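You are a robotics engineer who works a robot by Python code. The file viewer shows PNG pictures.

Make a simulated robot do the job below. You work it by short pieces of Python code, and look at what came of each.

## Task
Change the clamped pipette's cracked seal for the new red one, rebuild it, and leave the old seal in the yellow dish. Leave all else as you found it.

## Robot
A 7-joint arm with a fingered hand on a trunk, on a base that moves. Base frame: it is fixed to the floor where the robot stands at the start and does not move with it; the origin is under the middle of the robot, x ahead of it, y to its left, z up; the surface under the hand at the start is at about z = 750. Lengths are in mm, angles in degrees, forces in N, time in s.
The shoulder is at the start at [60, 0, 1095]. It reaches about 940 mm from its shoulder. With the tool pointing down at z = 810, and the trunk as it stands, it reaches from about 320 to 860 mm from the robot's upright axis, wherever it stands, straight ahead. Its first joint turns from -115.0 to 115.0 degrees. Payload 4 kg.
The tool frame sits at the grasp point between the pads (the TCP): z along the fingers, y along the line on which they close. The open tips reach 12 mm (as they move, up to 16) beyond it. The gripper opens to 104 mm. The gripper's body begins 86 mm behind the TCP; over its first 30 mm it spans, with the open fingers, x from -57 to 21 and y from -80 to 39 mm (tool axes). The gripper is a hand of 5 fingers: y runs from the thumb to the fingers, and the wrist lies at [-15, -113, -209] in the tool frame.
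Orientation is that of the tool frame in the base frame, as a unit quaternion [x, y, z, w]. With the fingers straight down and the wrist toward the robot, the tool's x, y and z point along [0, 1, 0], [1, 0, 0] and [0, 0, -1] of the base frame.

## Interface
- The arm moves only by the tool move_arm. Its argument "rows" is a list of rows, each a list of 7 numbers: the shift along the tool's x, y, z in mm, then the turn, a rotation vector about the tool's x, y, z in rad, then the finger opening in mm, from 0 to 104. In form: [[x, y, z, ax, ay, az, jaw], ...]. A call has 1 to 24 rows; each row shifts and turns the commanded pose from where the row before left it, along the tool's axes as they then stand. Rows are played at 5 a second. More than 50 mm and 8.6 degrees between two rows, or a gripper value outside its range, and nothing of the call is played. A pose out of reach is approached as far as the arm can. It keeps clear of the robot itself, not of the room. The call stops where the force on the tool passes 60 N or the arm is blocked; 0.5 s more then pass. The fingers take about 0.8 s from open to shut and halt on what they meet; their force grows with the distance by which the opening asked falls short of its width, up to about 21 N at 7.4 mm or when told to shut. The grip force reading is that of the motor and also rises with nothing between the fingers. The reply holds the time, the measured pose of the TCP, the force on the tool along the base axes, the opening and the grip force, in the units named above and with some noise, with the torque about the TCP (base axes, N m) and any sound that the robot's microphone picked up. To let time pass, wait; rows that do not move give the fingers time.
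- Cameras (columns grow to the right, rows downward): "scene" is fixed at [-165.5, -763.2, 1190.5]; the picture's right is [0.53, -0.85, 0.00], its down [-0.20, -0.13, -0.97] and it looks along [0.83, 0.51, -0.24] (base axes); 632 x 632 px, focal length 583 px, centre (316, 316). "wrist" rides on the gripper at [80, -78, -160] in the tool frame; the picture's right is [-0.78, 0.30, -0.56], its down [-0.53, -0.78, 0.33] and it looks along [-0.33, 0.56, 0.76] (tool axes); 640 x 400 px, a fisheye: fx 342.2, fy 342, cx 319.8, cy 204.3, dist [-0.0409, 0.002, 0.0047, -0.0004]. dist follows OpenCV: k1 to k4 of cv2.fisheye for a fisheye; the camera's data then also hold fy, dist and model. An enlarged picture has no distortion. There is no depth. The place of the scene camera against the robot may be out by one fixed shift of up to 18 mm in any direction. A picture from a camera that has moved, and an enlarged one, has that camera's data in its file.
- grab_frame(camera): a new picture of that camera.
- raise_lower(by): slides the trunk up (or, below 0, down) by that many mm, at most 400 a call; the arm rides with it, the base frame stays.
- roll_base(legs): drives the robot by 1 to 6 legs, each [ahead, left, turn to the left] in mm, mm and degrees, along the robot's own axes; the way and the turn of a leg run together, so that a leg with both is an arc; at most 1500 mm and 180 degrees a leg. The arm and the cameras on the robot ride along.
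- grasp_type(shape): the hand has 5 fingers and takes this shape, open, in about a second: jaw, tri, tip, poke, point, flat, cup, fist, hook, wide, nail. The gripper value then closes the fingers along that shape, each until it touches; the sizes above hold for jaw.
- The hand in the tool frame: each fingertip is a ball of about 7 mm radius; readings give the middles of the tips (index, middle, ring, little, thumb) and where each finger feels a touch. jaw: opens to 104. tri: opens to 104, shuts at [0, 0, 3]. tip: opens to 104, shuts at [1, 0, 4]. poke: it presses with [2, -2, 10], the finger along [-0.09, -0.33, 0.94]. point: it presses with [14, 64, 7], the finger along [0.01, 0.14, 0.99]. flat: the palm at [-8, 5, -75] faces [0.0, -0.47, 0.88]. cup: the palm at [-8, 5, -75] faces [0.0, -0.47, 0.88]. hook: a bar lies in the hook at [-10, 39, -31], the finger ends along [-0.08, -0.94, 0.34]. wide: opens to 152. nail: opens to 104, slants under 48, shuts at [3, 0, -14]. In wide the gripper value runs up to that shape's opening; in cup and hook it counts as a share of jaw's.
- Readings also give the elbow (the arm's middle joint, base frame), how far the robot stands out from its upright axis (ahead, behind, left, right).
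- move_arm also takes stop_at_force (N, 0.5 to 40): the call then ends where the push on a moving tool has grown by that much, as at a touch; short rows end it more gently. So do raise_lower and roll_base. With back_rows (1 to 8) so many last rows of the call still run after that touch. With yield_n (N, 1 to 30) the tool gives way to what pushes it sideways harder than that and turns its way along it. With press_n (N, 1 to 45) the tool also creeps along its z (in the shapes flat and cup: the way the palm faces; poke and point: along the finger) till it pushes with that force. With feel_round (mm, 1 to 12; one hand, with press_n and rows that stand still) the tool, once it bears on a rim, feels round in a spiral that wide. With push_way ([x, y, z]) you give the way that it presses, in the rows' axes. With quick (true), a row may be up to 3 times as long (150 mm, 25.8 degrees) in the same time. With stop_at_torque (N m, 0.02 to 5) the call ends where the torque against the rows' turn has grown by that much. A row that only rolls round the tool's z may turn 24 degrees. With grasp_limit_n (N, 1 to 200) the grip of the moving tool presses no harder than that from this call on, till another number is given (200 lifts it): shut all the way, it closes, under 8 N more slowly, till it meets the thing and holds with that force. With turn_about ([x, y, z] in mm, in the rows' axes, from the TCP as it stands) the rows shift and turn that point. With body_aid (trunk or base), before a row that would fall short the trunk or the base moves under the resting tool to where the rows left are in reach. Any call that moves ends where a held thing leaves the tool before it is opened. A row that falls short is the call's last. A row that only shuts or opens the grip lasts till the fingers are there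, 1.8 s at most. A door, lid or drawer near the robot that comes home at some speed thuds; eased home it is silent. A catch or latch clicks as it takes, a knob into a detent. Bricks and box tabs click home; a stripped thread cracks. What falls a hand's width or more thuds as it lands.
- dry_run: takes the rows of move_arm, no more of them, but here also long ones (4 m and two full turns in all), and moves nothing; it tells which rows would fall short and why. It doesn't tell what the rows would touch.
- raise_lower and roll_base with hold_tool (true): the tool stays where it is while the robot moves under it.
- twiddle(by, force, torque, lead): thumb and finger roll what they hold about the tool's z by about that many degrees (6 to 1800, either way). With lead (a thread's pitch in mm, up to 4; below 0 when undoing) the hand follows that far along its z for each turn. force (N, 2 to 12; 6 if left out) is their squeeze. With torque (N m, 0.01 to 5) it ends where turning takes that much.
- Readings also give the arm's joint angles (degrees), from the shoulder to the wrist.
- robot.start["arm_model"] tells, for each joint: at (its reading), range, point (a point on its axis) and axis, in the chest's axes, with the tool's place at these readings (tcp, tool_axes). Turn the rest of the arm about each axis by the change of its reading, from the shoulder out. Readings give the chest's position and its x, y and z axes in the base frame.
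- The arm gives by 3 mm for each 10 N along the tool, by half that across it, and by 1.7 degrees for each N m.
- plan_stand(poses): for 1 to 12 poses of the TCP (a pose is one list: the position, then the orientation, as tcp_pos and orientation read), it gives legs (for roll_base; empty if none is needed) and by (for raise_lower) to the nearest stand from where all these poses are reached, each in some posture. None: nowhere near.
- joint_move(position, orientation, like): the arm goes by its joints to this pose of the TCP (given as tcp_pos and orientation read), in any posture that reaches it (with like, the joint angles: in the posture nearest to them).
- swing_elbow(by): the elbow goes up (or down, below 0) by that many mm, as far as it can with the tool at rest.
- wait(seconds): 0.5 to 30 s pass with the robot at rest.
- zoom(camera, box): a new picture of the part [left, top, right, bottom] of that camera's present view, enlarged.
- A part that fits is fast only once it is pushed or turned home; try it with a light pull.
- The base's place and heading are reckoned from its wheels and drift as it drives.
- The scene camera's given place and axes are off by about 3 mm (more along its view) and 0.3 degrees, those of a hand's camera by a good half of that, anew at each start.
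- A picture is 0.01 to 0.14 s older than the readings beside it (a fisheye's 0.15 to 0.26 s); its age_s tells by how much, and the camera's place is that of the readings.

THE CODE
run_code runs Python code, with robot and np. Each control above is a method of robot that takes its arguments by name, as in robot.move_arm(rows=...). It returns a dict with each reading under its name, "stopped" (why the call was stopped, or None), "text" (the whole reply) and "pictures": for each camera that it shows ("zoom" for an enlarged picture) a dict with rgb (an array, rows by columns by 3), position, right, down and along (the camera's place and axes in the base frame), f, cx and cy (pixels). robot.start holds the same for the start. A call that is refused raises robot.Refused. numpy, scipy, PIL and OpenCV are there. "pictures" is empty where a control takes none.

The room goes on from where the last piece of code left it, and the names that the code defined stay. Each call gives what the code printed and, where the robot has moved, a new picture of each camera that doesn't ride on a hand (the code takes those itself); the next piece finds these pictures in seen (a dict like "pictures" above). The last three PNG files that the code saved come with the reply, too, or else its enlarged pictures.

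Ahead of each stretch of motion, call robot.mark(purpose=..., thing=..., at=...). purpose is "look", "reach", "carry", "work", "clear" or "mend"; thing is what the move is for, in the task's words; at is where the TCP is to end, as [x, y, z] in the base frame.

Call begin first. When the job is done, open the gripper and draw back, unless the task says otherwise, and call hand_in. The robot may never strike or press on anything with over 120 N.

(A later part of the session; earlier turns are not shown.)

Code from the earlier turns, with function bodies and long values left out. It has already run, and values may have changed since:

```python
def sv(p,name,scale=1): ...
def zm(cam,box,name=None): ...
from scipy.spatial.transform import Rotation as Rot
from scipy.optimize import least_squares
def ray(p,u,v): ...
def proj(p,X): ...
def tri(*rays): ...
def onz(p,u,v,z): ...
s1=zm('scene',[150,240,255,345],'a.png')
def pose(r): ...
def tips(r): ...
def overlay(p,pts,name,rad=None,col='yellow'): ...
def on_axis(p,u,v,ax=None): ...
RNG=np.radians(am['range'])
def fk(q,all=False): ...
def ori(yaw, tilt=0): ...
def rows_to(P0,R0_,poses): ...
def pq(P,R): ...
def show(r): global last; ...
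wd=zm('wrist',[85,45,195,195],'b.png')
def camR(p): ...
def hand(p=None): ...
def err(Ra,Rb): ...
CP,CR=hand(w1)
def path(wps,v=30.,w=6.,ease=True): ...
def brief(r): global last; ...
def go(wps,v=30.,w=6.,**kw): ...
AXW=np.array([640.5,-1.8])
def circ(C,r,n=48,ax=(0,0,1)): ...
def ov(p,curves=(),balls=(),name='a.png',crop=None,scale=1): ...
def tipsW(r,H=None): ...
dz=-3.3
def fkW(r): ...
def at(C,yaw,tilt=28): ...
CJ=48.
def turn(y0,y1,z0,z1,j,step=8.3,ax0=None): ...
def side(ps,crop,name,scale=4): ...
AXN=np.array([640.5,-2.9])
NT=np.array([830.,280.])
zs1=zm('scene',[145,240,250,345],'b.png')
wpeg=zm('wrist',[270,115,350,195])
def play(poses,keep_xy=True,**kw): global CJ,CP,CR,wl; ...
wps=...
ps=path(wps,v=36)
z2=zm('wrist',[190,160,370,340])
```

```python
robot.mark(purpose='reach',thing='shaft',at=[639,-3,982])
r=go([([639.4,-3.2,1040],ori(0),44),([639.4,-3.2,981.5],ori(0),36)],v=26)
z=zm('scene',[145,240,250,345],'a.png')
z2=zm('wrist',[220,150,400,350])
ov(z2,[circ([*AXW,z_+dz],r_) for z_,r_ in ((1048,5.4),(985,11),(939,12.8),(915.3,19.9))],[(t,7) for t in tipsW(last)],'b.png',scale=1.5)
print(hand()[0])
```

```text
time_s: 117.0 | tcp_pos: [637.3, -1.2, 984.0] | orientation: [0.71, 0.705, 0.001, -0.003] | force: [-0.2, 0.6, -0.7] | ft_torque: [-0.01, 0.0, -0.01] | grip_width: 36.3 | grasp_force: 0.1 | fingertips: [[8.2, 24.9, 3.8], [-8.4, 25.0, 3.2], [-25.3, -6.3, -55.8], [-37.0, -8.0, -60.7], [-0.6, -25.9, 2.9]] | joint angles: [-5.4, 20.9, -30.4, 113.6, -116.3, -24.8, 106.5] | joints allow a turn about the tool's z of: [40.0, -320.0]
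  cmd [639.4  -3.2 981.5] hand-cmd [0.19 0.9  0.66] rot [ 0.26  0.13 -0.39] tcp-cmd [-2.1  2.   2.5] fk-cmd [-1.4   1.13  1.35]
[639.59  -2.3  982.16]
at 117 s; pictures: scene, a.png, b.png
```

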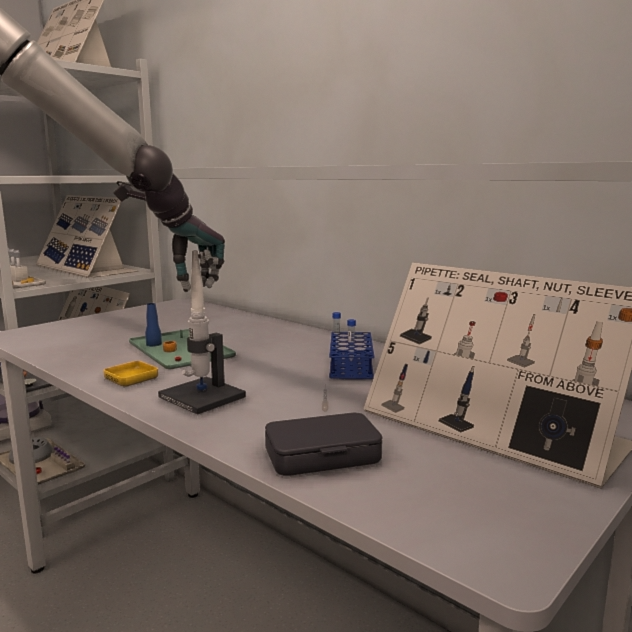

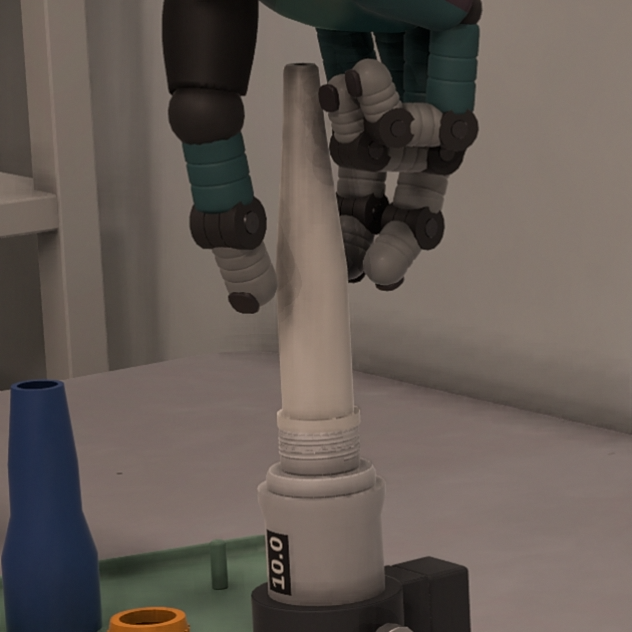

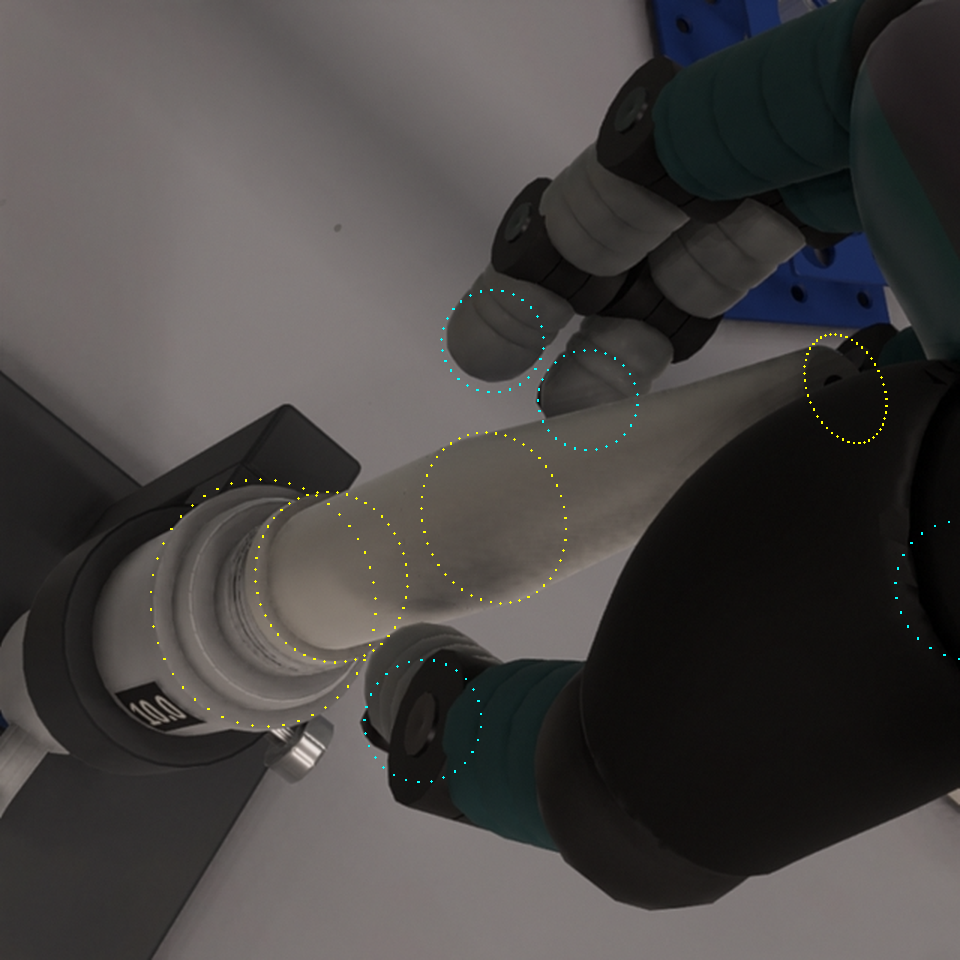

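```python
robot.mark(purpose='carry',thing='shaft',at=[929,341,803])
r=play([(CP+[0,0,-1.5],CR,30.),(CP+[0,0,-1.5],CR,6.),(CP+[0,0,-1.5],CR,6.),(CP+[0,0,-1.5],CR,6.)])
G_shaft=CP.copy()
zg=zm('scene',[145,240,250,345]); wg=zm('wrist',[220,150,400,350])
r=play([(CP+[0,0,k],CR,6.) for k in (1.5,3.5,6,9,13,17,20)],stop_at_force=12)
z=zm('scene',[145,240,250,345],'a.png'); sv(zg,'b.png')
z2=zm('wrist',[220,150,400,350],'c.png')
```

```text
time_s: 118.7 | tcp_pos: [638.0, -1.9, 980.4] | orientation: [0.71, 0.705, 0.001, -0.003] | force: [-1.3, 0.4, 0.8] | mean force: [-1.98, -0.15, 0.07] | ft_torque: [-0.01, 0.03, 0.01] | grip_width: 15.3 | grasp_force: 20.6 | fingertips: [[8.8, 15.1, 3.9], [-8.9, 13.4, 4.1], [-24.5, -5.3, -62.9], [-35.9, -6.6, -68.8], [0.4, -15.2, 1.8]] | touch: [[7.5, 10.6, 3.3], [-5.5, 9.6, 2.3], -, -, [-0.2, -10.3, 1.8]] | joint angles: [-5.2, 21.1, -30.2, 113.7, -115.8, -24.7, 105.9] | joints allow a turn about the tool's z of: [40.0, -320.0]
  cmd [639.4  -3.2 980. ] hand-cmd [-1.29  1.39 -0.27] rot [ 0.16  0.25 -0.42] tcp-cmd [-1.4  1.3  0.4] fk-cmd [-2.03  0.97  0.99]
time_s: 120.6 | tcp_pos: [637.4, -1.3, 1001.4] | orientation: [0.71, 0.705, 0.001, -0.003] | force: [1.0, -0.2, -0.3] | ft_torque: [-0.01, -0.02, 0.0] | grip_width: 15.4 | grasp_force: 20.5 | fingertips: [[8.1, 13.6, 4.3], [-8.9, 13.4, 4.1], [-24.6, -5.4, -65.7], [-37.1, -5.4, -71.0], [0.4, -15.2, 1.8]] | touch: [[6.7, 10.3, 2.9], [-6.8, 9.6, 2.9], -, -, [-0.6, -9.4, 2.1]] | joint angles: [-8.2, 19.0, -33.6, 112.6, -121.9, -26.7, 112.2] | joints allow a turn about the tool's z of: [40.0, -320.0]
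  cmd [ 639.4   -3.2 1000. ] hand-cmd [-1.48  1.46 -0.2 ] rot [ 0.2   0.17 -0.44] tcp-cmd [-2.   1.9  1.4] fk-cmd [-1.76  0.58  1.6 ]
at 121 s; pictures: scene, a.png, b.png, c.png
```

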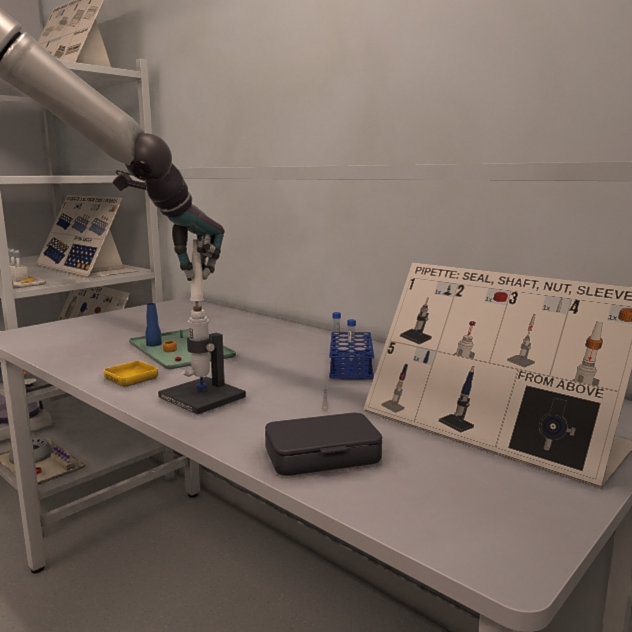

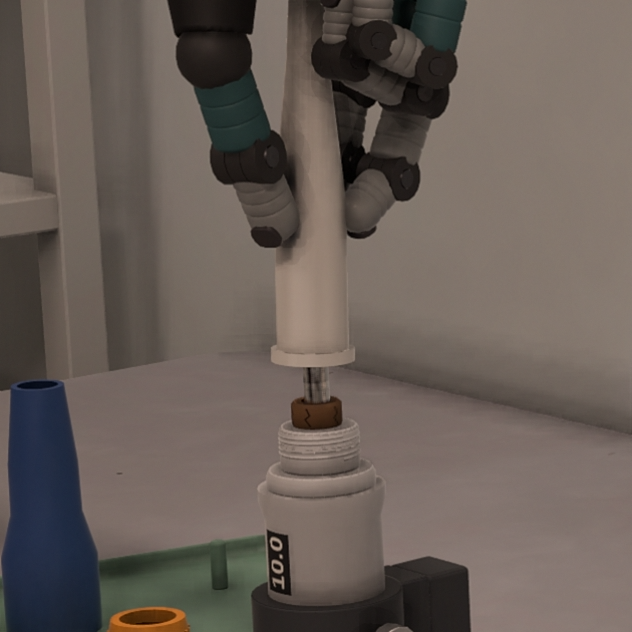

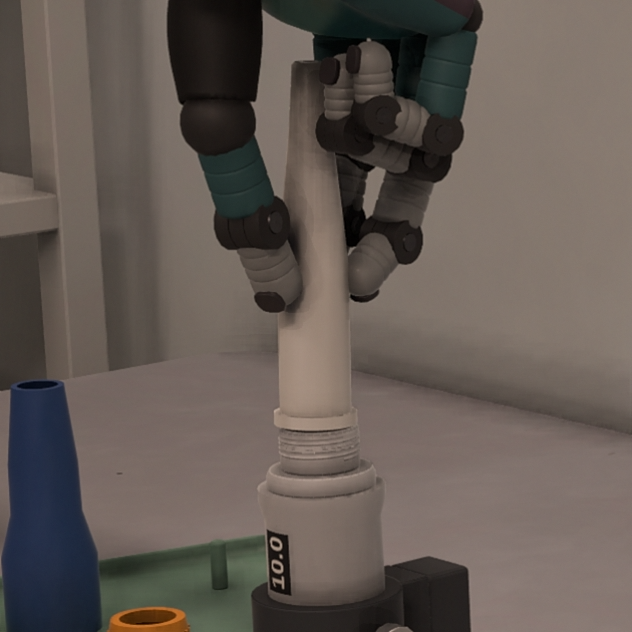

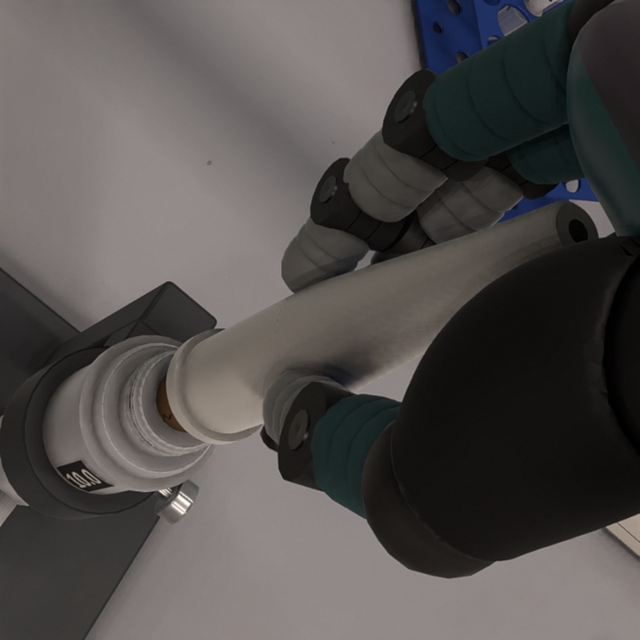

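```python
def fixs(p,sh=None):
    q=dict(p); q['position']=np.array(p['position'])+SSH; return q
# scene shift from the seated shaft tip
tipW=np.array([*AXW,1044.7]); o,d=ray(s1,270,64.3); SSH=(tipW-o)-((tipW-o)@d)*d; print(SSH)
zz=zm('scene',[145,222,250,327],'a.png')
ww=zm('wrist',[225,190,410,310],'b.png')
print({k:v for k,v in ww.items() if k!='rgb'})
```

```text
[ 1.46 -2.23 -3.7 ]
{'position': array([ 561. ,   78.3, 1160.3]), 'right': array([ 0.29, -0.78,  0.55]), 'down': array([-0.78, -0.53, -0.33]), 'along': array([ 0.55, -0.34, -0.76]), 'f': 1107.9, 'cx': 328.5, 'cy': 160.4, 'age_s': 0.185}
at 121 s; pictures: a.png, b.png
```

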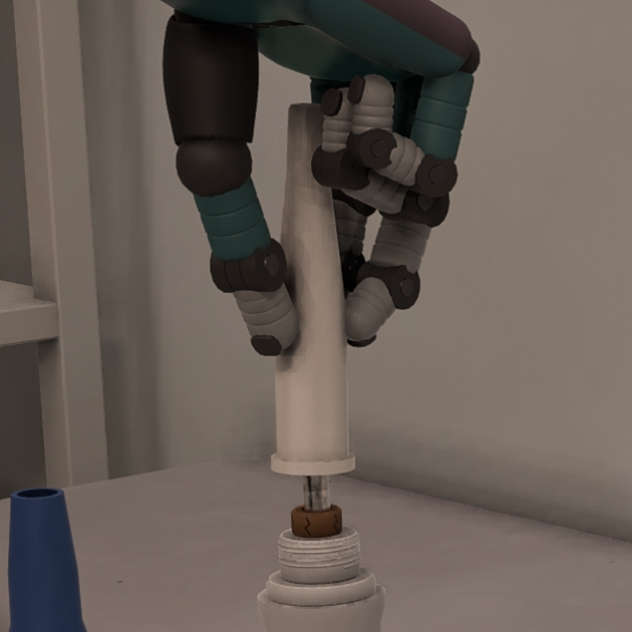

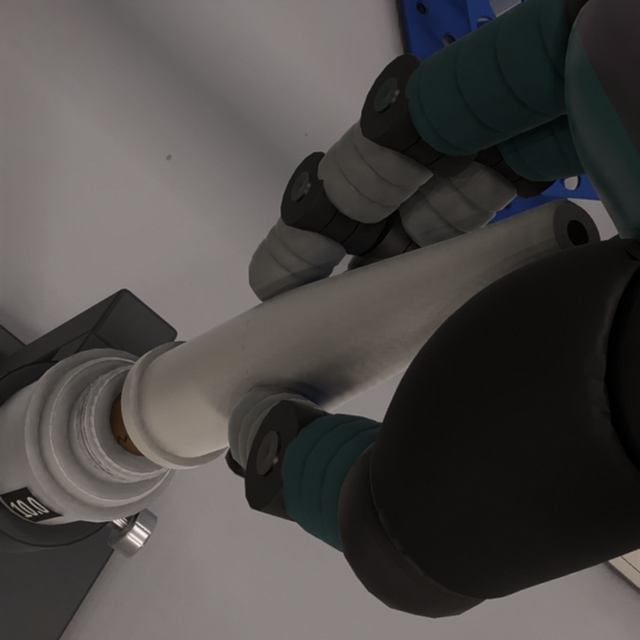

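```python
def fitc(p,uvs,z,r=None):
    Q=np.array([onz(p,u,v,z)[:2] for u,v in uvs])
    f=lambda x: np.linalg.norm(Q-x[:2],axis=1)-(r if r else x[2])
    s=least_squares(f,np.r_[Q.mean(0),10.]); return s.x if not r else s.x[:2], np.round(s.fun,2)
T,e=tri(ray(ww,577,232),ray(fixs(zz),306.5,104)); print('tip',T,e[0]-e[1])
for uv in [(271.5,467),(355,465.5),(291,512),(342,510),(292,532),(342,530),(303,490),(329,490),(278,537),(358,535)]: print(uv,on_axis(fixs(zz),*uv,AXW))
print(fitc(ww,[(121.5,400),(127,432),(140,453),(129,369),(145,351),(160,464)],951.5))
ov(ww,[circ([*AXW,z_],r_) for z_,r_ in ((951.5,12.9),(911.6,19.9),(916.6,16.6),(930.5,12.5))],[],'a.png',crop=(0,280,300,580),scale=3)
```

```text
tip [ 643.95   -1.66 1064.77] [-1.1   0.9  -1.68]
(271.5, 467) [-13.39 951.91]
(355, 465.5) [ 12.52 951.25]
(291, 512) [ -8.08 937.05]
(342, 510) [  7.81 936.96]
(292, 532) [ -8.09 930.54]
(342, 530) [  7.51 930.44]
(303, 490) [ -4.01 944.01]
(329, 490) [  4.06 943.64]
(278, 537) [-12.52 929.14]
(358, 535) [ 12.43 928.58]
(array([638.72,  -1.32,  13.05]), array([-0.18,  0.01,  0.27,  0.04,  0.04, -0.17]))
at 121 s; pictures: a.png
```

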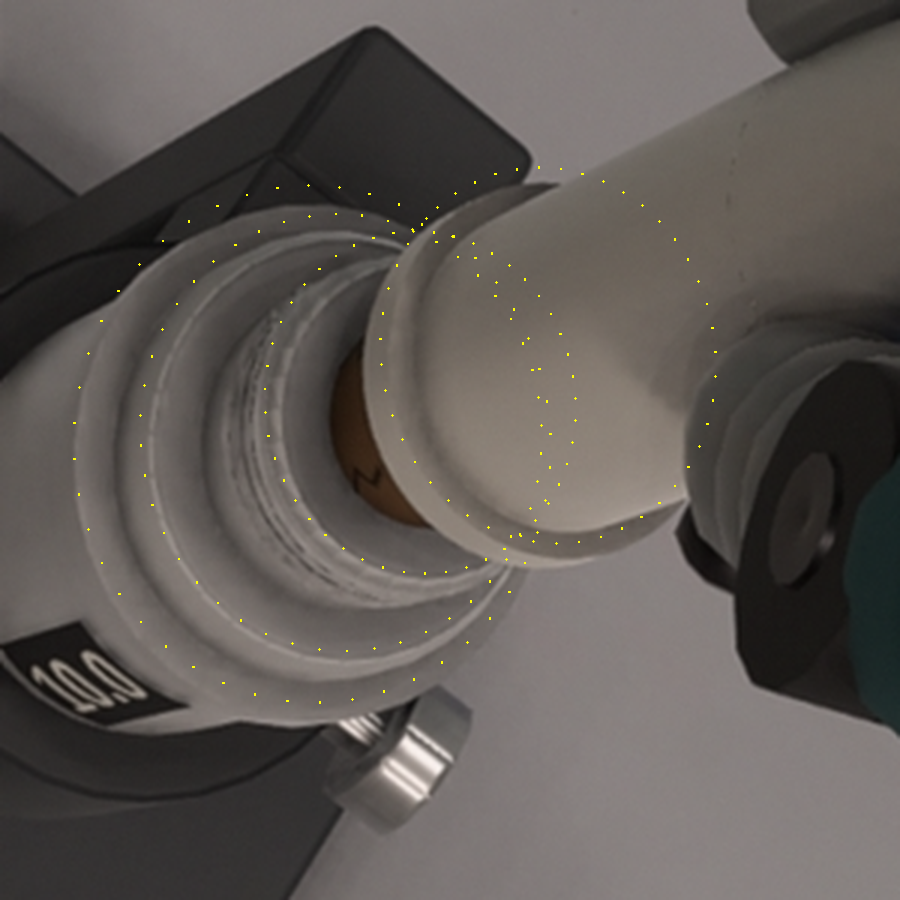

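```python
RS=Rot.from_euler('y',-2.3,degrees=True).as_matrix()@ori(0)
PEG=np.array([927.8,339.5])
wps=[([638.6,-3.7,1025],RS,6.),([638.3,-3.8,1056],RS,6.),([656,20,1072],RS,6.),([790,170,1010],RS,6.),([915,322,895],RS,6.),([*PEG,862],RS,6.),([*PEG,838],RS,6.)]
ps=path(wps,v=29); print(len(ps))
r=play(ps)
zs2=zm('scene',[145,262,250,367],'a.png')
ww=zm('wrist',[200,190,350,340],'b.png')
```

```text
23
time_s: 126.0 | tcp_pos: [913.1, 319.8, 899.4] | orientation: [0.708, 0.706, 0.015, 0.014] | force: [-0.3, -0.5, 0.3] | ft_torque: [0.0, 0.0, -0.03] | grip_width: 15.4 | grasp_force: 21.0 | fingertips: [[8.1, 13.6, 4.3], [-9.8, 13.0, 3.1], [-24.9, -4.5, -64.0], [-37.0, -5.6, -70.7], [-1.7, -13.7, 2.4]] | touch: [[5.4, 10.1, 3.3], [-8.5, 10.3, 2.8], -, -, [-1.7, -10.2, 1.7]] | joint angles: [-40.8, 88.7, -88.5, 47.4, -86.8, -50.6, 171.8] | out of reach, approached as far as the arm can: row 20 (row 20: joint 7 at its end (1 is at the shoulder); short by 8.0 mm and 0.0 degrees) | joints allow a turn about the tool's z of: [0.0, -60.0]
  cmd [927.8 339.5 838. ] hand-cmd [-13.78 -17.79  62.43] rot [ 0.06 -0.04 -0.11] tcp-cmd [-14.7 -19.7  61.4] fk-cmd [-15.63 -19.89  61.72]
at 126 s; pictures: scene, a.png, b.png
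```

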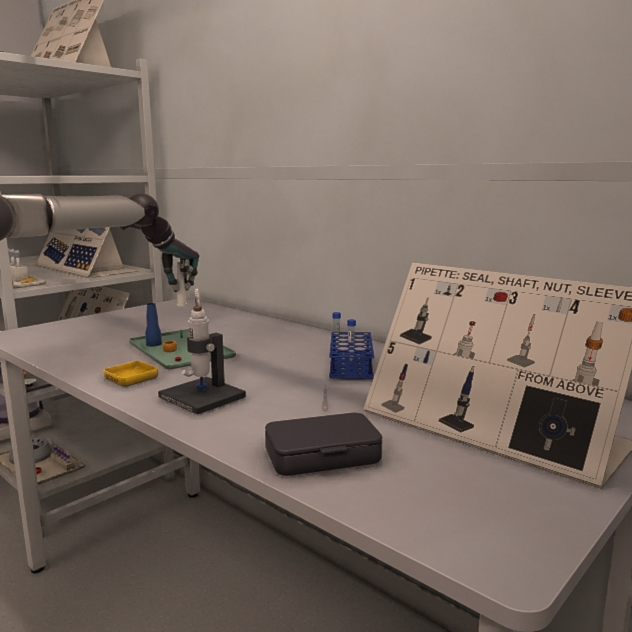

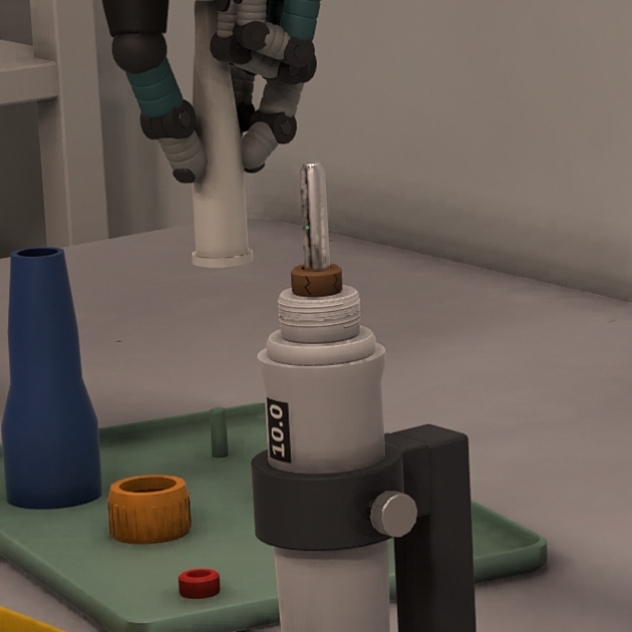

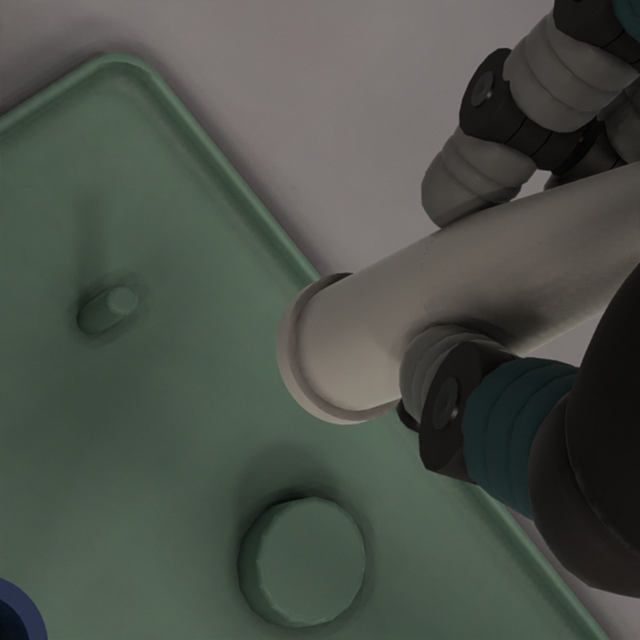

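```python
print('row20',ps[19][0],'hand',hand()[0],last['elbow'])
d=robot.dry_run(rows=[[0,0,0,0,0,0,6.]]); print(d['text']); print(d.keys())
print(np.array([ps[19][0]+RS@np.array(t) for t in last['fingertips']]))
print(np.array([np.array(last['tcp_pos'])+RS@np.array(t) for t in last['fingertips']]))
def ik(P,R,q0,elbow_up=0.0,chest=np.array([117.9,113.3,1094.5])):
    def f(q):
        p,Rr,pts=fk(q,True)
        return np.r_[p+chest-P,300*Rot.from_matrix(Rr@R.T).as_rotvec(),0.5*(q-q0),elbow_up*q[2]]
    s=least_squares(f,np.clip(q0,RNG[:,0]+1e-3,RNG[:,1]-1e-3),bounds=(RNG[:,0],RNG[:,1])); return s.x,np.linalg.norm(s.fun[:6])
Rz=lambda y:Rot.from_euler('z',y,degrees=True).as_matrix()
for yw in (0,15,25,35,45):
    q,e=ik(np.r_[PEG,805],Rz(yw)@RS,np.radians([-6,70,-5,60,-95,-30,110]),5); print(yw,np.degrees(q).round(0),round(e,1))
H=hand()[0]
for yw in (15,25,35):
    print(yw,robot.dry_run(rows=rows_to(H,RS,[([*PEG,862],Rz(yw)@RS,6),([*PEG,803],Rz(yw)@RS,6)]))['text'].split('\n')[0])
```

```text
row20 [916.98 324.64 891.59] hand [914.02 321.71 900.43] [438.7, 344.9, 1107.3]
every row is in reach
fingertips at the last pose, as now bent (base frame): [[926.0, 330.0, 895.0], [925.0, 312.0, 896.0], [906.0, 297.0, 963.0], [903.0, 285.0, 969.0], [898.0, 321.0, 896.0]]
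dict_keys(['stopped', 'text', 'every row is in reach', 'fingertips at the last pose, as now bent (base frame)', 'pictures'])
[[930.74 332.74 887.84]
 [930.09 314.84 889.02]
 [909.91 299.74 955.36]
 [908.55 287.64 962.01]
 [903.39 322.94 888.64]]
[[926.86 327.9  895.65]
 [926.21 310.   896.82]
 [906.04 294.9  963.17]
 [904.67 282.8  969.82]
 [899.51 318.1  896.45]]
0 [-38.  93. -76.  42. -92. -38. 172.] 16.2
15 [ -20.   80.  -15.   35. -159.  -27.  172.] 0.1
25 [ -14.   81.   -1.   32. -164.  -29.  158.] 0.0
35 [ -13.   84.   -1.   27. -154.  -35.  141.] 0.0
45 [ -11.   89.   -1.   16. -149.  -45.  130.] 0.0
15 every row is in reach
25 every row is in reach
35 every row is in reach
at 126 s; pictures: scene
```

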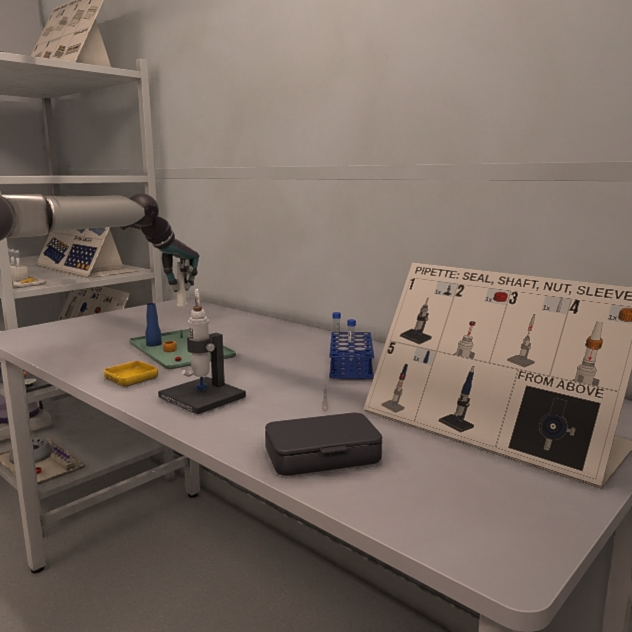

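```python
Pd,Rd=at([639.4,-1.9,928],140)
ft=np.array([[8.1,17.3,4.0],[-8.0,17.7,3.5],[-24.4,-2.9,-65.9],[-37.7,-5.5,-69.7],[0.2,-19.0,2.3]])
OFF=(np.array([[620,4,932],[628,16,925],[675,38,978],[685,47,976],[652,-13,929.]])-(Pd+ft@Rd.T)).mean(0); print('offset dry-run frame - mine',OFF)
KEY='fingertips at the last pose, as now bent (base frame)'
def cmdpos():
    d=robot.dry_run(rows=[[0,0,0,0,0,0,float(CJ)]])
    return (np.array(d[KEY],float)-np.array(last['fingertips'])@CR.T).mean(0)-OFF
CR=RS; CP=cmdpos(); print(CP)
_play=play
def play(poses,**kw):
    global CP
    r=_play(poses,**kw)
    if 'out of reach' in r['text']: print('  !!! SHORT; cmd by dry run',cmdpos())
    return r
print('peg',onz(ww,123,299,776.5),onz(ww,92,320,755.5),'boss',onz(ww,310,558,763))
print('flange',fitc(ww,[(276.5,350),(282,380),(300,404),(287,310),(303,289),(335,422)],hand(ww)[0][2]-48.3),hand(ww)[0])
print('rod top',on_axis(fixs(zs2),313,165,AXW),on_axis(fixs(zs2),301,175,AXW),on_axis(fixs(zs2),326.5,175,AXW))
```

```text
offset dry-run frame - mine [-1.84  0.73  0.67]
[913.88 321.33 898.14]
peg [934.2  343.83 776.5 ] [934.18 343.69 755.5 ] boss [906.09 274.64 763.  ]
flange (array([916.47, 321.17,  12.44]), array([-0.06,  0.21, -0.02, -0.25,  0.18, -0.06])) [914.02 321.71 900.43]
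rod top [  0.39 971.01] [ -3.47 967.96] [  4.41 967.63]
at 126 s; pictures: scene
```

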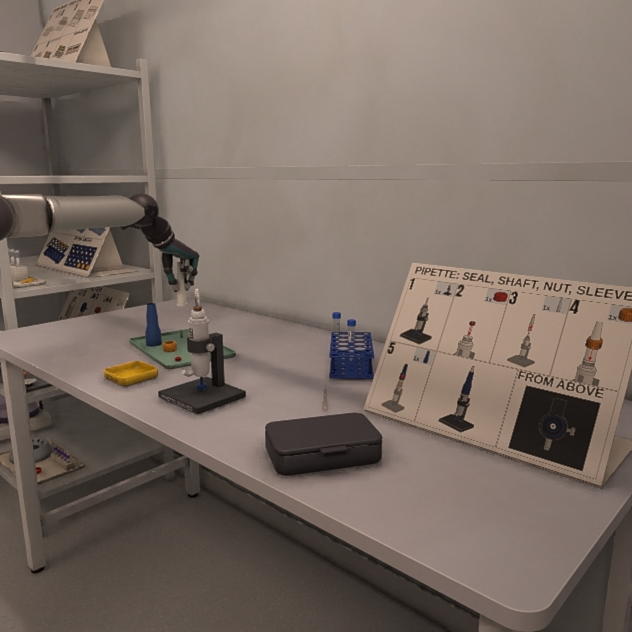

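```python
robot.mark(purpose='carry',thing='shaft',at=[930,342,803])
RS25=Rz(25)@RS
r=go([([927,338,872],Rz(19)@RS,6.),([930.4,342.1,836],RS25,6.)],v=16,w=6)
zs3=zm('scene',[145,275,230,360],'a.png')
ww=zm('wrist',[200,190,350,340],'b.png')
```

```text
time_s: 127.9 | tcp_pos: [928.7, 341.8, 836.2] | orientation: [0.539, 0.842, 0.017, 0.012] | force: [-0.5, -0.5, -0.7] | ft_torque: [0.0, -0.02, 0.03] | grip_width: 15.5 | grasp_force: 20.8 | fingertips: [[8.0, 14.5, 3.5], [-9.8, 13.0, 3.1], [-24.9, -4.5, -64.0], [-37.0, -5.6, -70.7], [-1.7, -13.7, 2.4]] | touch: [[5.8, 10.4, 3.1], [-7.7, 10.4, 3.0], -, -, [-2.6, -10.0, 2.0]] | joint angles: [-31.2, 91.4, -78.5, 35.0, -75.3, -48.6, 141.6] | joints allow a turn about the tool's z of: [20.0, -20.0]
  cmd [930.4 342.1 836. ] hand-cmd [-0.5   0.68  0.93] rot [ 0.06 -0.16 -0.17] tcp-cmd [-1.7 -0.3  0.2] fk-cmd [-2.18 -0.33  1.46]
at 128 s; pictures: scene, a.png, b.png
```

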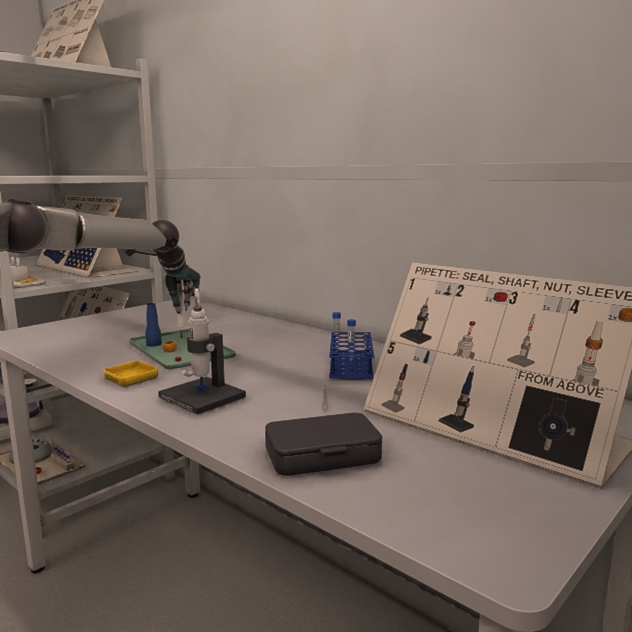

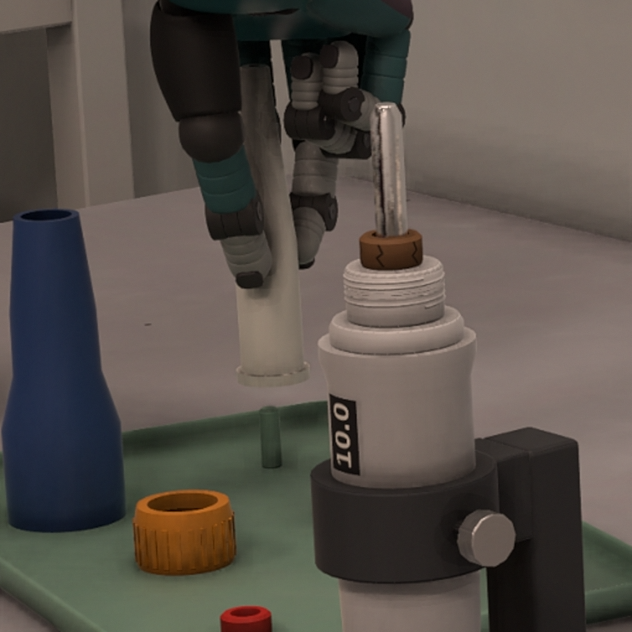

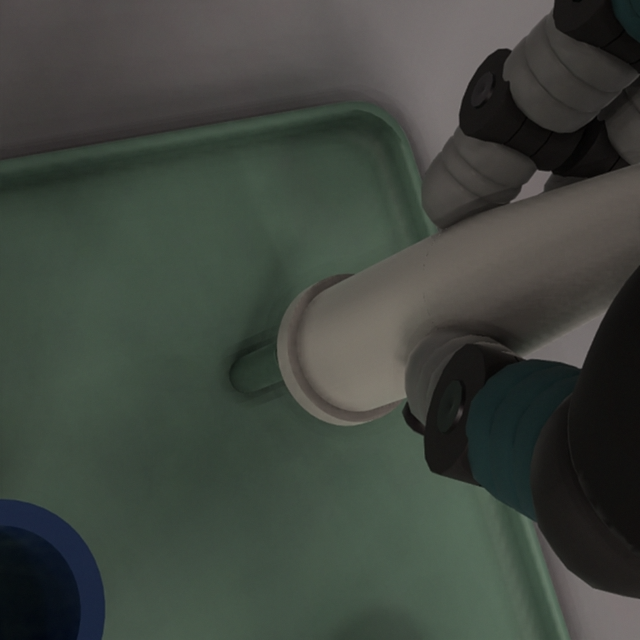

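```python
H=hand(ww)[0]
pg=onz(ww,247,375,755.5); fl=fitc(ww,[(277.5,350),(283,381),(301,405),(288,311),(304,290),(336,423)],H[2]-48.3,12.8)
print(pg,fl,H, 'tip',onz(ww,0,0,0)[:0])
dxy=pg[:2]-fl[0]; print('wrist says move',dxy,'scene says',-1.8*np.array([0.71,-0.70]))
dxy=0.5*(dxy+(-1.8)*np.array([0.71,-0.70])) if np.linalg.norm(dxy)<4 else None
B=CP+np.r_[dxy,0]
r=play([(B-[0,0,k],CR,6.) for k in (3,7,12,17,22,26,28.5,30.5,32,33.5,35,36.5)],stop_at_force=2.5)
zs4=zm('scene',[145,275,230,360],'a.png')
ww=zm('wrist',[200,190,350,340],'b.png')
```

```text
[931.41 346.46 755.5 ] (array([932.9 , 342.86]), array([ 0.02,  0.3 , -0.01, -0.28,  0.  , -0.26])) [929.9  342.78 836.93] tip []
wrist says move [-1.49  3.59] scene says [-1.28  1.26]
time_s: 130.9 | tcp_pos: [928.0, 344.1, 802.5] | orientation: [0.539, 0.842, 0.017, 0.012] | force: [-0.6, 0.1, -0.2] | ft_torque: [0.0, 0.03, 0.01] | grip_width: 16.1 | grasp_force: 21.2 | fingertips: [[7.7, 13.0, 3.4], [-8.7, 12.7, 3.0], [-24.9, -4.5, -64.0], [-36.9, -4.9, -71.2], [-0.4, -15.1, 2.0]] | touch: [[6.3, 10.0, 3.8], [-7.0, 8.8, 4.0], -, -, [-1.5, -10.0, 1.7]] | joint angles: [-30.6, 94.2, -77.3, 33.3, -74.6, -45.7, 141.4] | joints allow a turn about the tool's z of: [20.0, -20.0] | stopped in row 12: the force on the tool changed by as much as was asked; the commanded pose now lies on the row's line, as far along as the tool got
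  STOPPED: stopped in row 12: the force on the tool changed by as much as was asked; the commanded pose now lies on the row's line, as far along as the tool got  hand [928.53 344.27 802.8 ] fk [926.84 344.15 803.91] rot vs last row [-0.01 -0.07 -0.18]
at 131 s; pictures: scene, a.png, b.png
```

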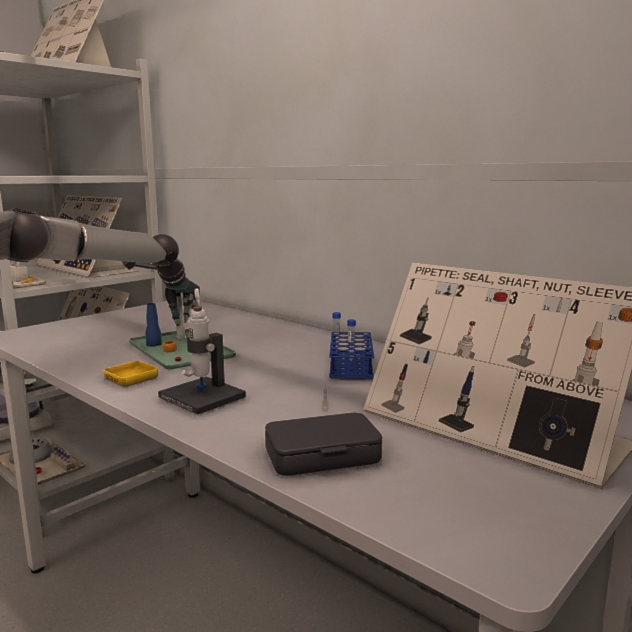

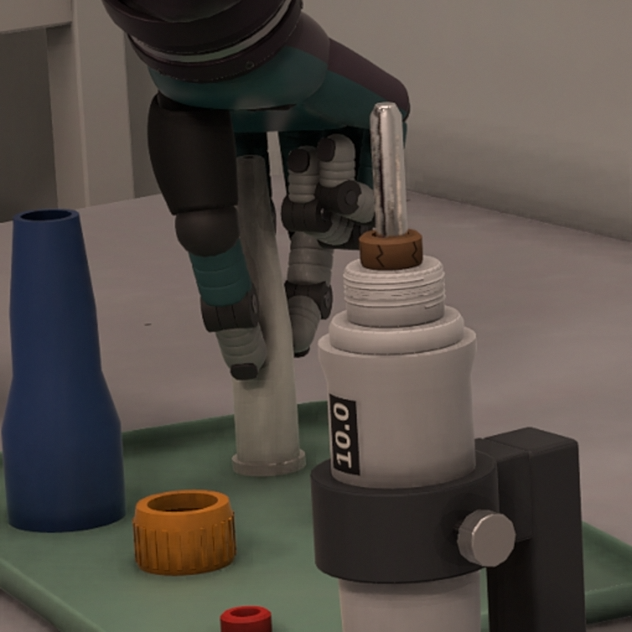

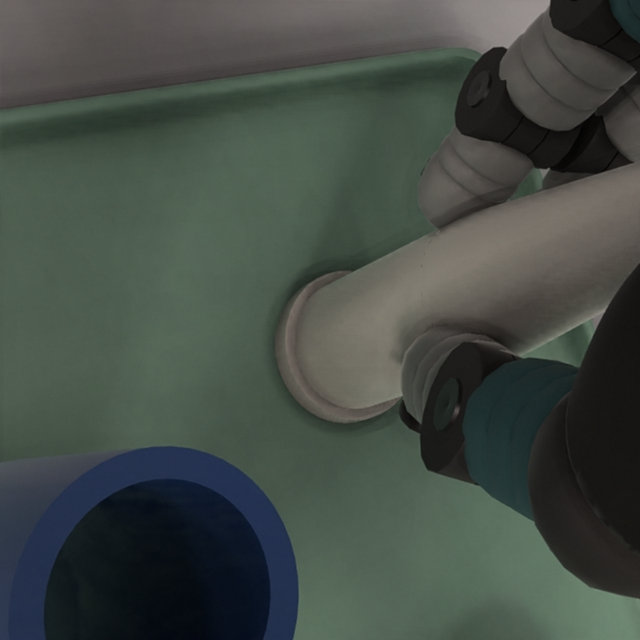

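```python
P_shaft=CP.copy(); print(P_shaft,cmdpos())
robot.mark(purpose='clear',thing='shaft',at=[929,344,893])
ps=[(CP.copy(),CR,38.)]; CJ=38.
ps+=path([(CP+[0,0,45],CR,42),(CP+[-2,-1,92],CR,50)],v=26)
r=play(ps)
zs5=zm('scene',[145,275,230,360],'a.png')
wsh=zm('wrist',[170,190,350,370],'b.png')
wps=[([860,255,975],ori(22),50),([720,75,1040],ori(10),44),([645,5,1020],ori(1),40),([638,-3,990],ori(0),36)]
print(robot.dry_run(rows=rows_to(CP,CR,wps+[([638,-3,920],ori(0),26)]))['text'])
```

```text
[929.02 344.53 803.23] [929.2  344.06 802.98]
time_s: 133.6 | tcp_pos: [925.1, 342.7, 895.5] | orientation: [0.539, 0.842, 0.017, 0.012] | force: [0.2, 1.0, -0.1] | ft_torque: [0.0, 0.04, 0.01] | grip_width: 49.7 | grasp_force: 0.0 | fingertips: [[9.1, 31.7, 4.5], [-7.1, 32.0, 4.8], [-25.2, -6.5, -54.8], [-35.4, -8.2, -61.6], [-0.5, -32.5, 3.0]] | joint angles: [-32.8, 86.1, -79.2, 38.0, -78.0, -52.9, 142.5] | joints allow a turn about the tool's z of: [20.0, -30.0]
  cmd [927.02 343.53 895.23] hand-cmd [-0.31 -1.88 -0.33] rot [-0.   -0.12 -0.3 ] tcp-cmd [-1.92 -0.83  0.27] fk-cmd [-2.47 -0.19  0.42]
every row is in reach
fingertips at the last pose, as now bent (base frame): [[668.0, 7.0, 916.0], [668.0, -10.0, 916.0], [629.0, -27.0, 975.0], [628.0, -38.0, 982.0], [603.0, -2.0, 917.0]]
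at 134 s; pictures: scene, a.png, b.png
```

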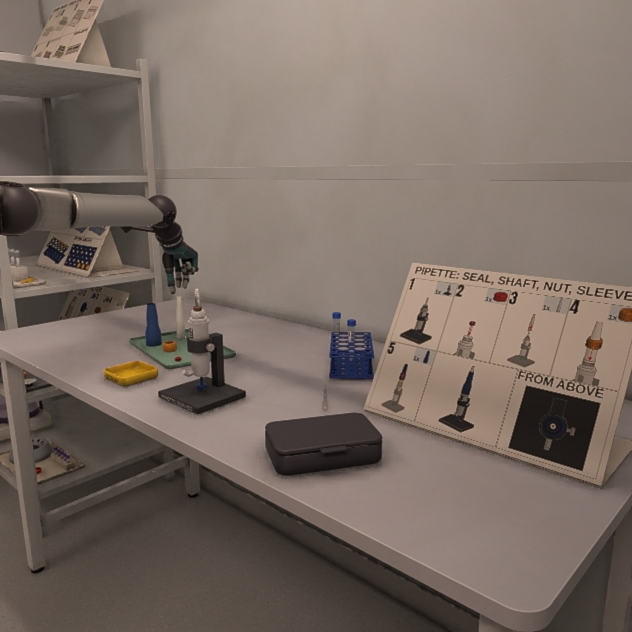

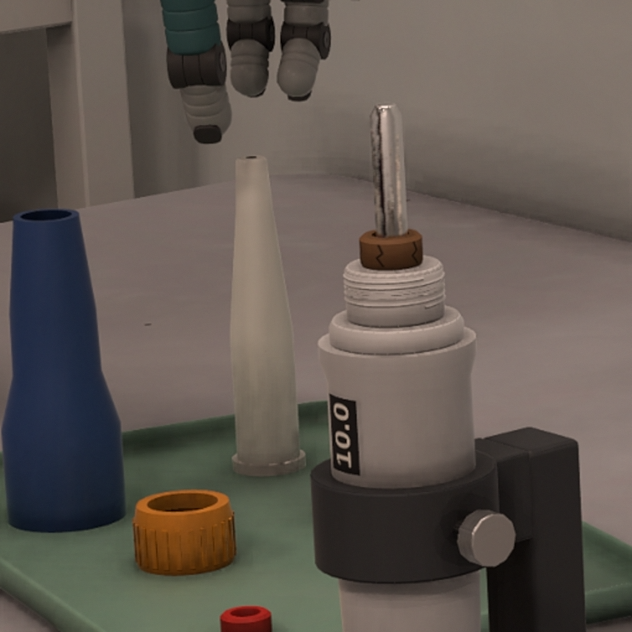

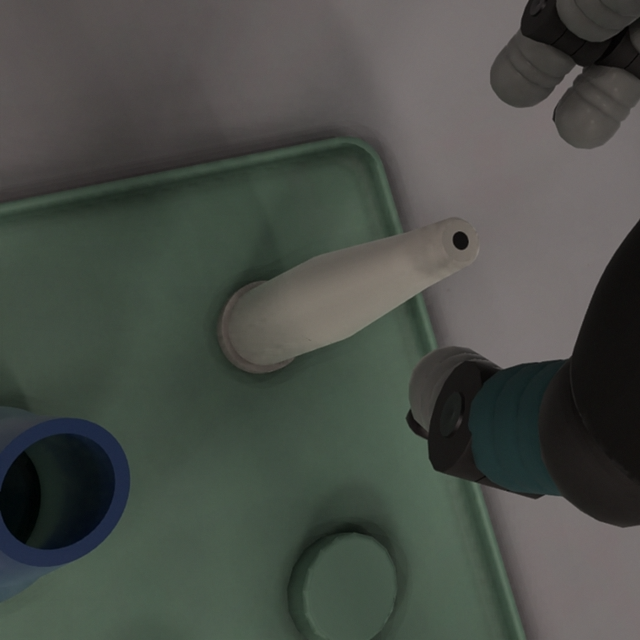

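```python
robot.mark(purpose='reach',thing='old seal',at=[638,-3,985])
r=robot.grasp_type(shape='nail'); brief(r); CJ=104.
wps=[([870,270,965],ori(22),80),([725,85,1030],ori(10),44),([646,6,1015],ori(1),30),([638.5,-3,985],ori(0),28)]
ps=path(wps,v=36); print(len(ps))
r=play(ps)
z=zm('scene',[155,255,240,340],'a.png')
z2=zm('wrist',[220,170,380,330])
ov(z2,[circ([*AXW,z_],r_) for z_,r_ in ((971,4),(937.3,7.9),(930.4,12.5),(911.6,19.9))],[(t,7) for t in tipsW(last)],'b.png',scale=1.5)
```

```text
time_s: 134.5 | tcp_pos: [925.0, 342.7, 895.4] | orientation: [0.539, 0.842, 0.017, 0.012] | force: [-0.1, -0.3, 0.3] | ft_torque: [0.02, -0.01, -0.03] | grip_width: 95.8 | grasp_force: 0.1 | fingertips: [[0.9, 55.9, 3.1], [-9.5, -4.4, -43.7], [-25.2, -6.5, -54.8], [-35.4, -8.2, -61.6], [0.7, -58.7, 1.8]] | joint angles: [-32.9, 86.1, -79.2, 38.1, -78.0, -52.9, 142.5]
17
time_s: 139.0 | tcp_pos: [636.0, -3.3, 984.7] | orientation: [0.708, 0.706, -0.001, 0.0] | force: [-0.3, 0.1, -0.7] | ft_torque: [0.01, 0.0, 0.02] | grip_width: 28.3 | grasp_force: 0.0 | fingertips: [[2.9, 21.0, -14.4], [-9.0, -4.0, -47.4], [-25.2, -6.5, -54.8], [-35.9, -8.0, -61.2], [1.9, -21.8, -14.9]] | joint angles: [-39.1, 62.5, -90.1, 113.9, -78.2, -70.8, 97.8] | joints allow a turn about the tool's z of: [50.0, -320.0]
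  cmd [638.5  -3.  985. ] hand-cmd [-1.17  0.13  0.56] rot [-0.08  0.11  0.03] tcp-cmd [-2.5 -0.3 -0.3] fk-cmd [-2.55  0.21 -0.11]
at 139 s; pictures: scene, a.png, b.png
```

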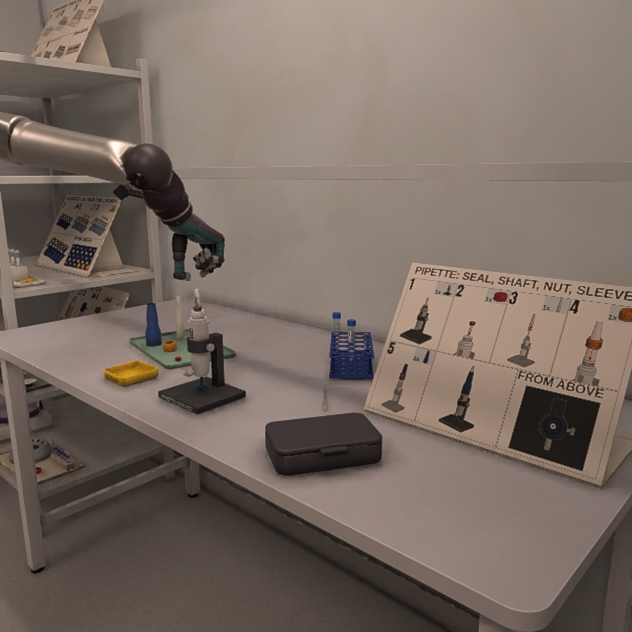

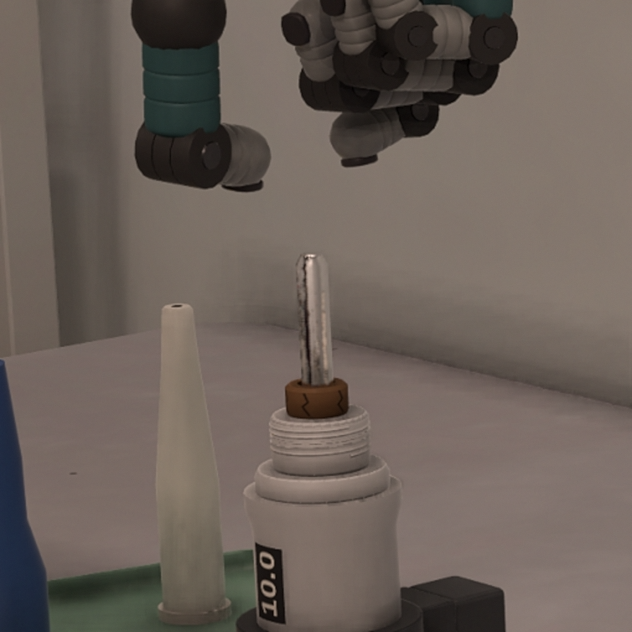

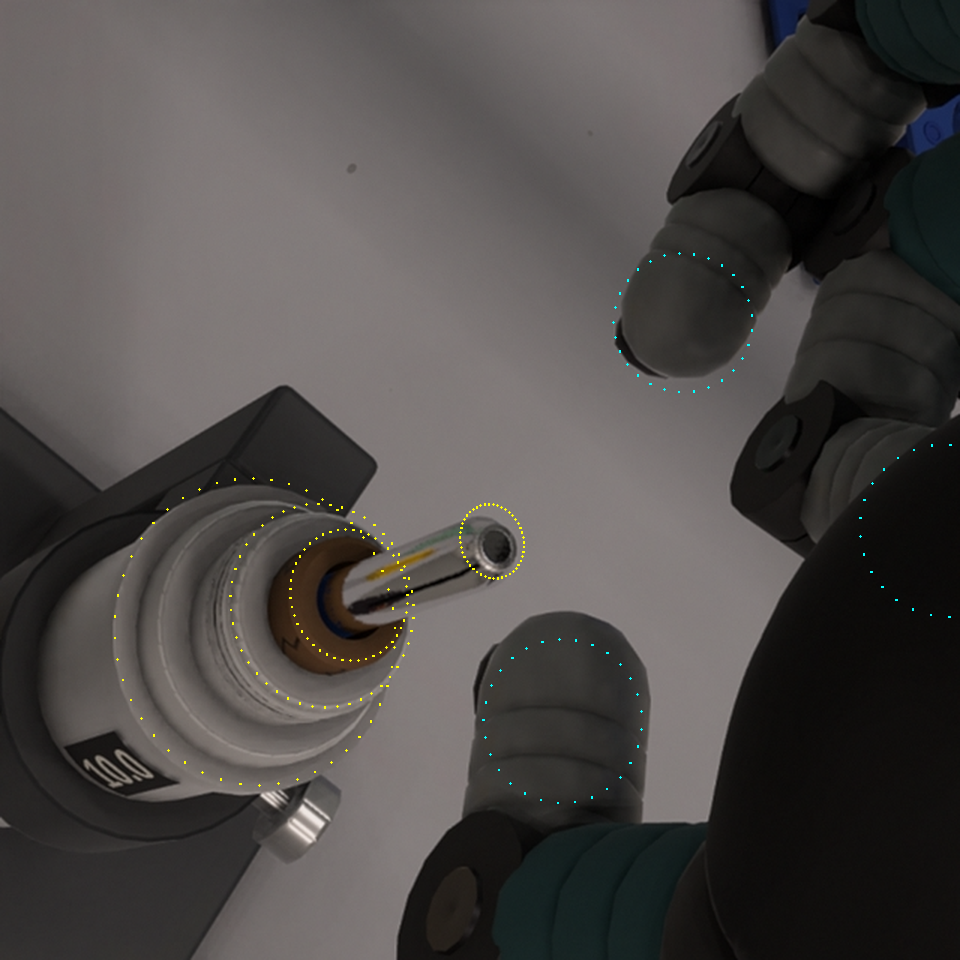

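```python
GN=np.array([2.4,0,-14.5])
def atn(C,yaw,tilt=6):
    R=ori(yaw,tilt); return np.array(C,float)-R@GN,R
AXS_=np.array([640.3,-2.2])
robot.mark(purpose='reach',thing='old seal',at=list(map(float,atn([*AXS_,939],0)[0])))
r=go([(*atn([*AXS_,978],0),25),(*atn([*AXS_,939.3],0),22)],v=12,stop_at_force=3)
z=zm('scene',[165,270,235,340],'a.png')
z2=zm('wrist',[260,190,380,310])
ov(z2,[circ([*AXW,z_],r_) for z_,r_ in ((971,4),(937.3,7.9),(930.4,12.5))],[(t,7) for t in tipsW(last)],'b.png',scale=1.5)
```

```text
time_s: 142.2 | tcp_pos: [638.5, -2.1, 924.2] | orientation: [0.707, 0.705, 0.037, -0.038] | force: [-0.6, 0.4, 0.4] | ft_torque: [-0.01, 0.0, -0.02] | grip_width: 23.8 | grasp_force: 0.0 | fingertips: [[2.8, 19.0, -15.3], [-9.0, -4.0, -47.4], [-25.2, -6.5, -54.8], [-36.6, -7.1, -60.9], [2.0, -19.5, -14.8]] | joint angles: [-31.9, 65.8, -79.5, 113.9, -69.6, -72.1, 92.8] | joints allow a turn about the tool's z of: [50.0, -320.0]
  cmd [640.3   -3.07 924.63] hand-cmd [-0.47  0.35 -0.43] rot [ 0.05  0.19 -0.1 ] tcp-cmd [-1.8   0.97 -0.43] fk-cmd [-1.71  0.71  0.74]
at 142 s; pictures: scene, a.png, b.png
```

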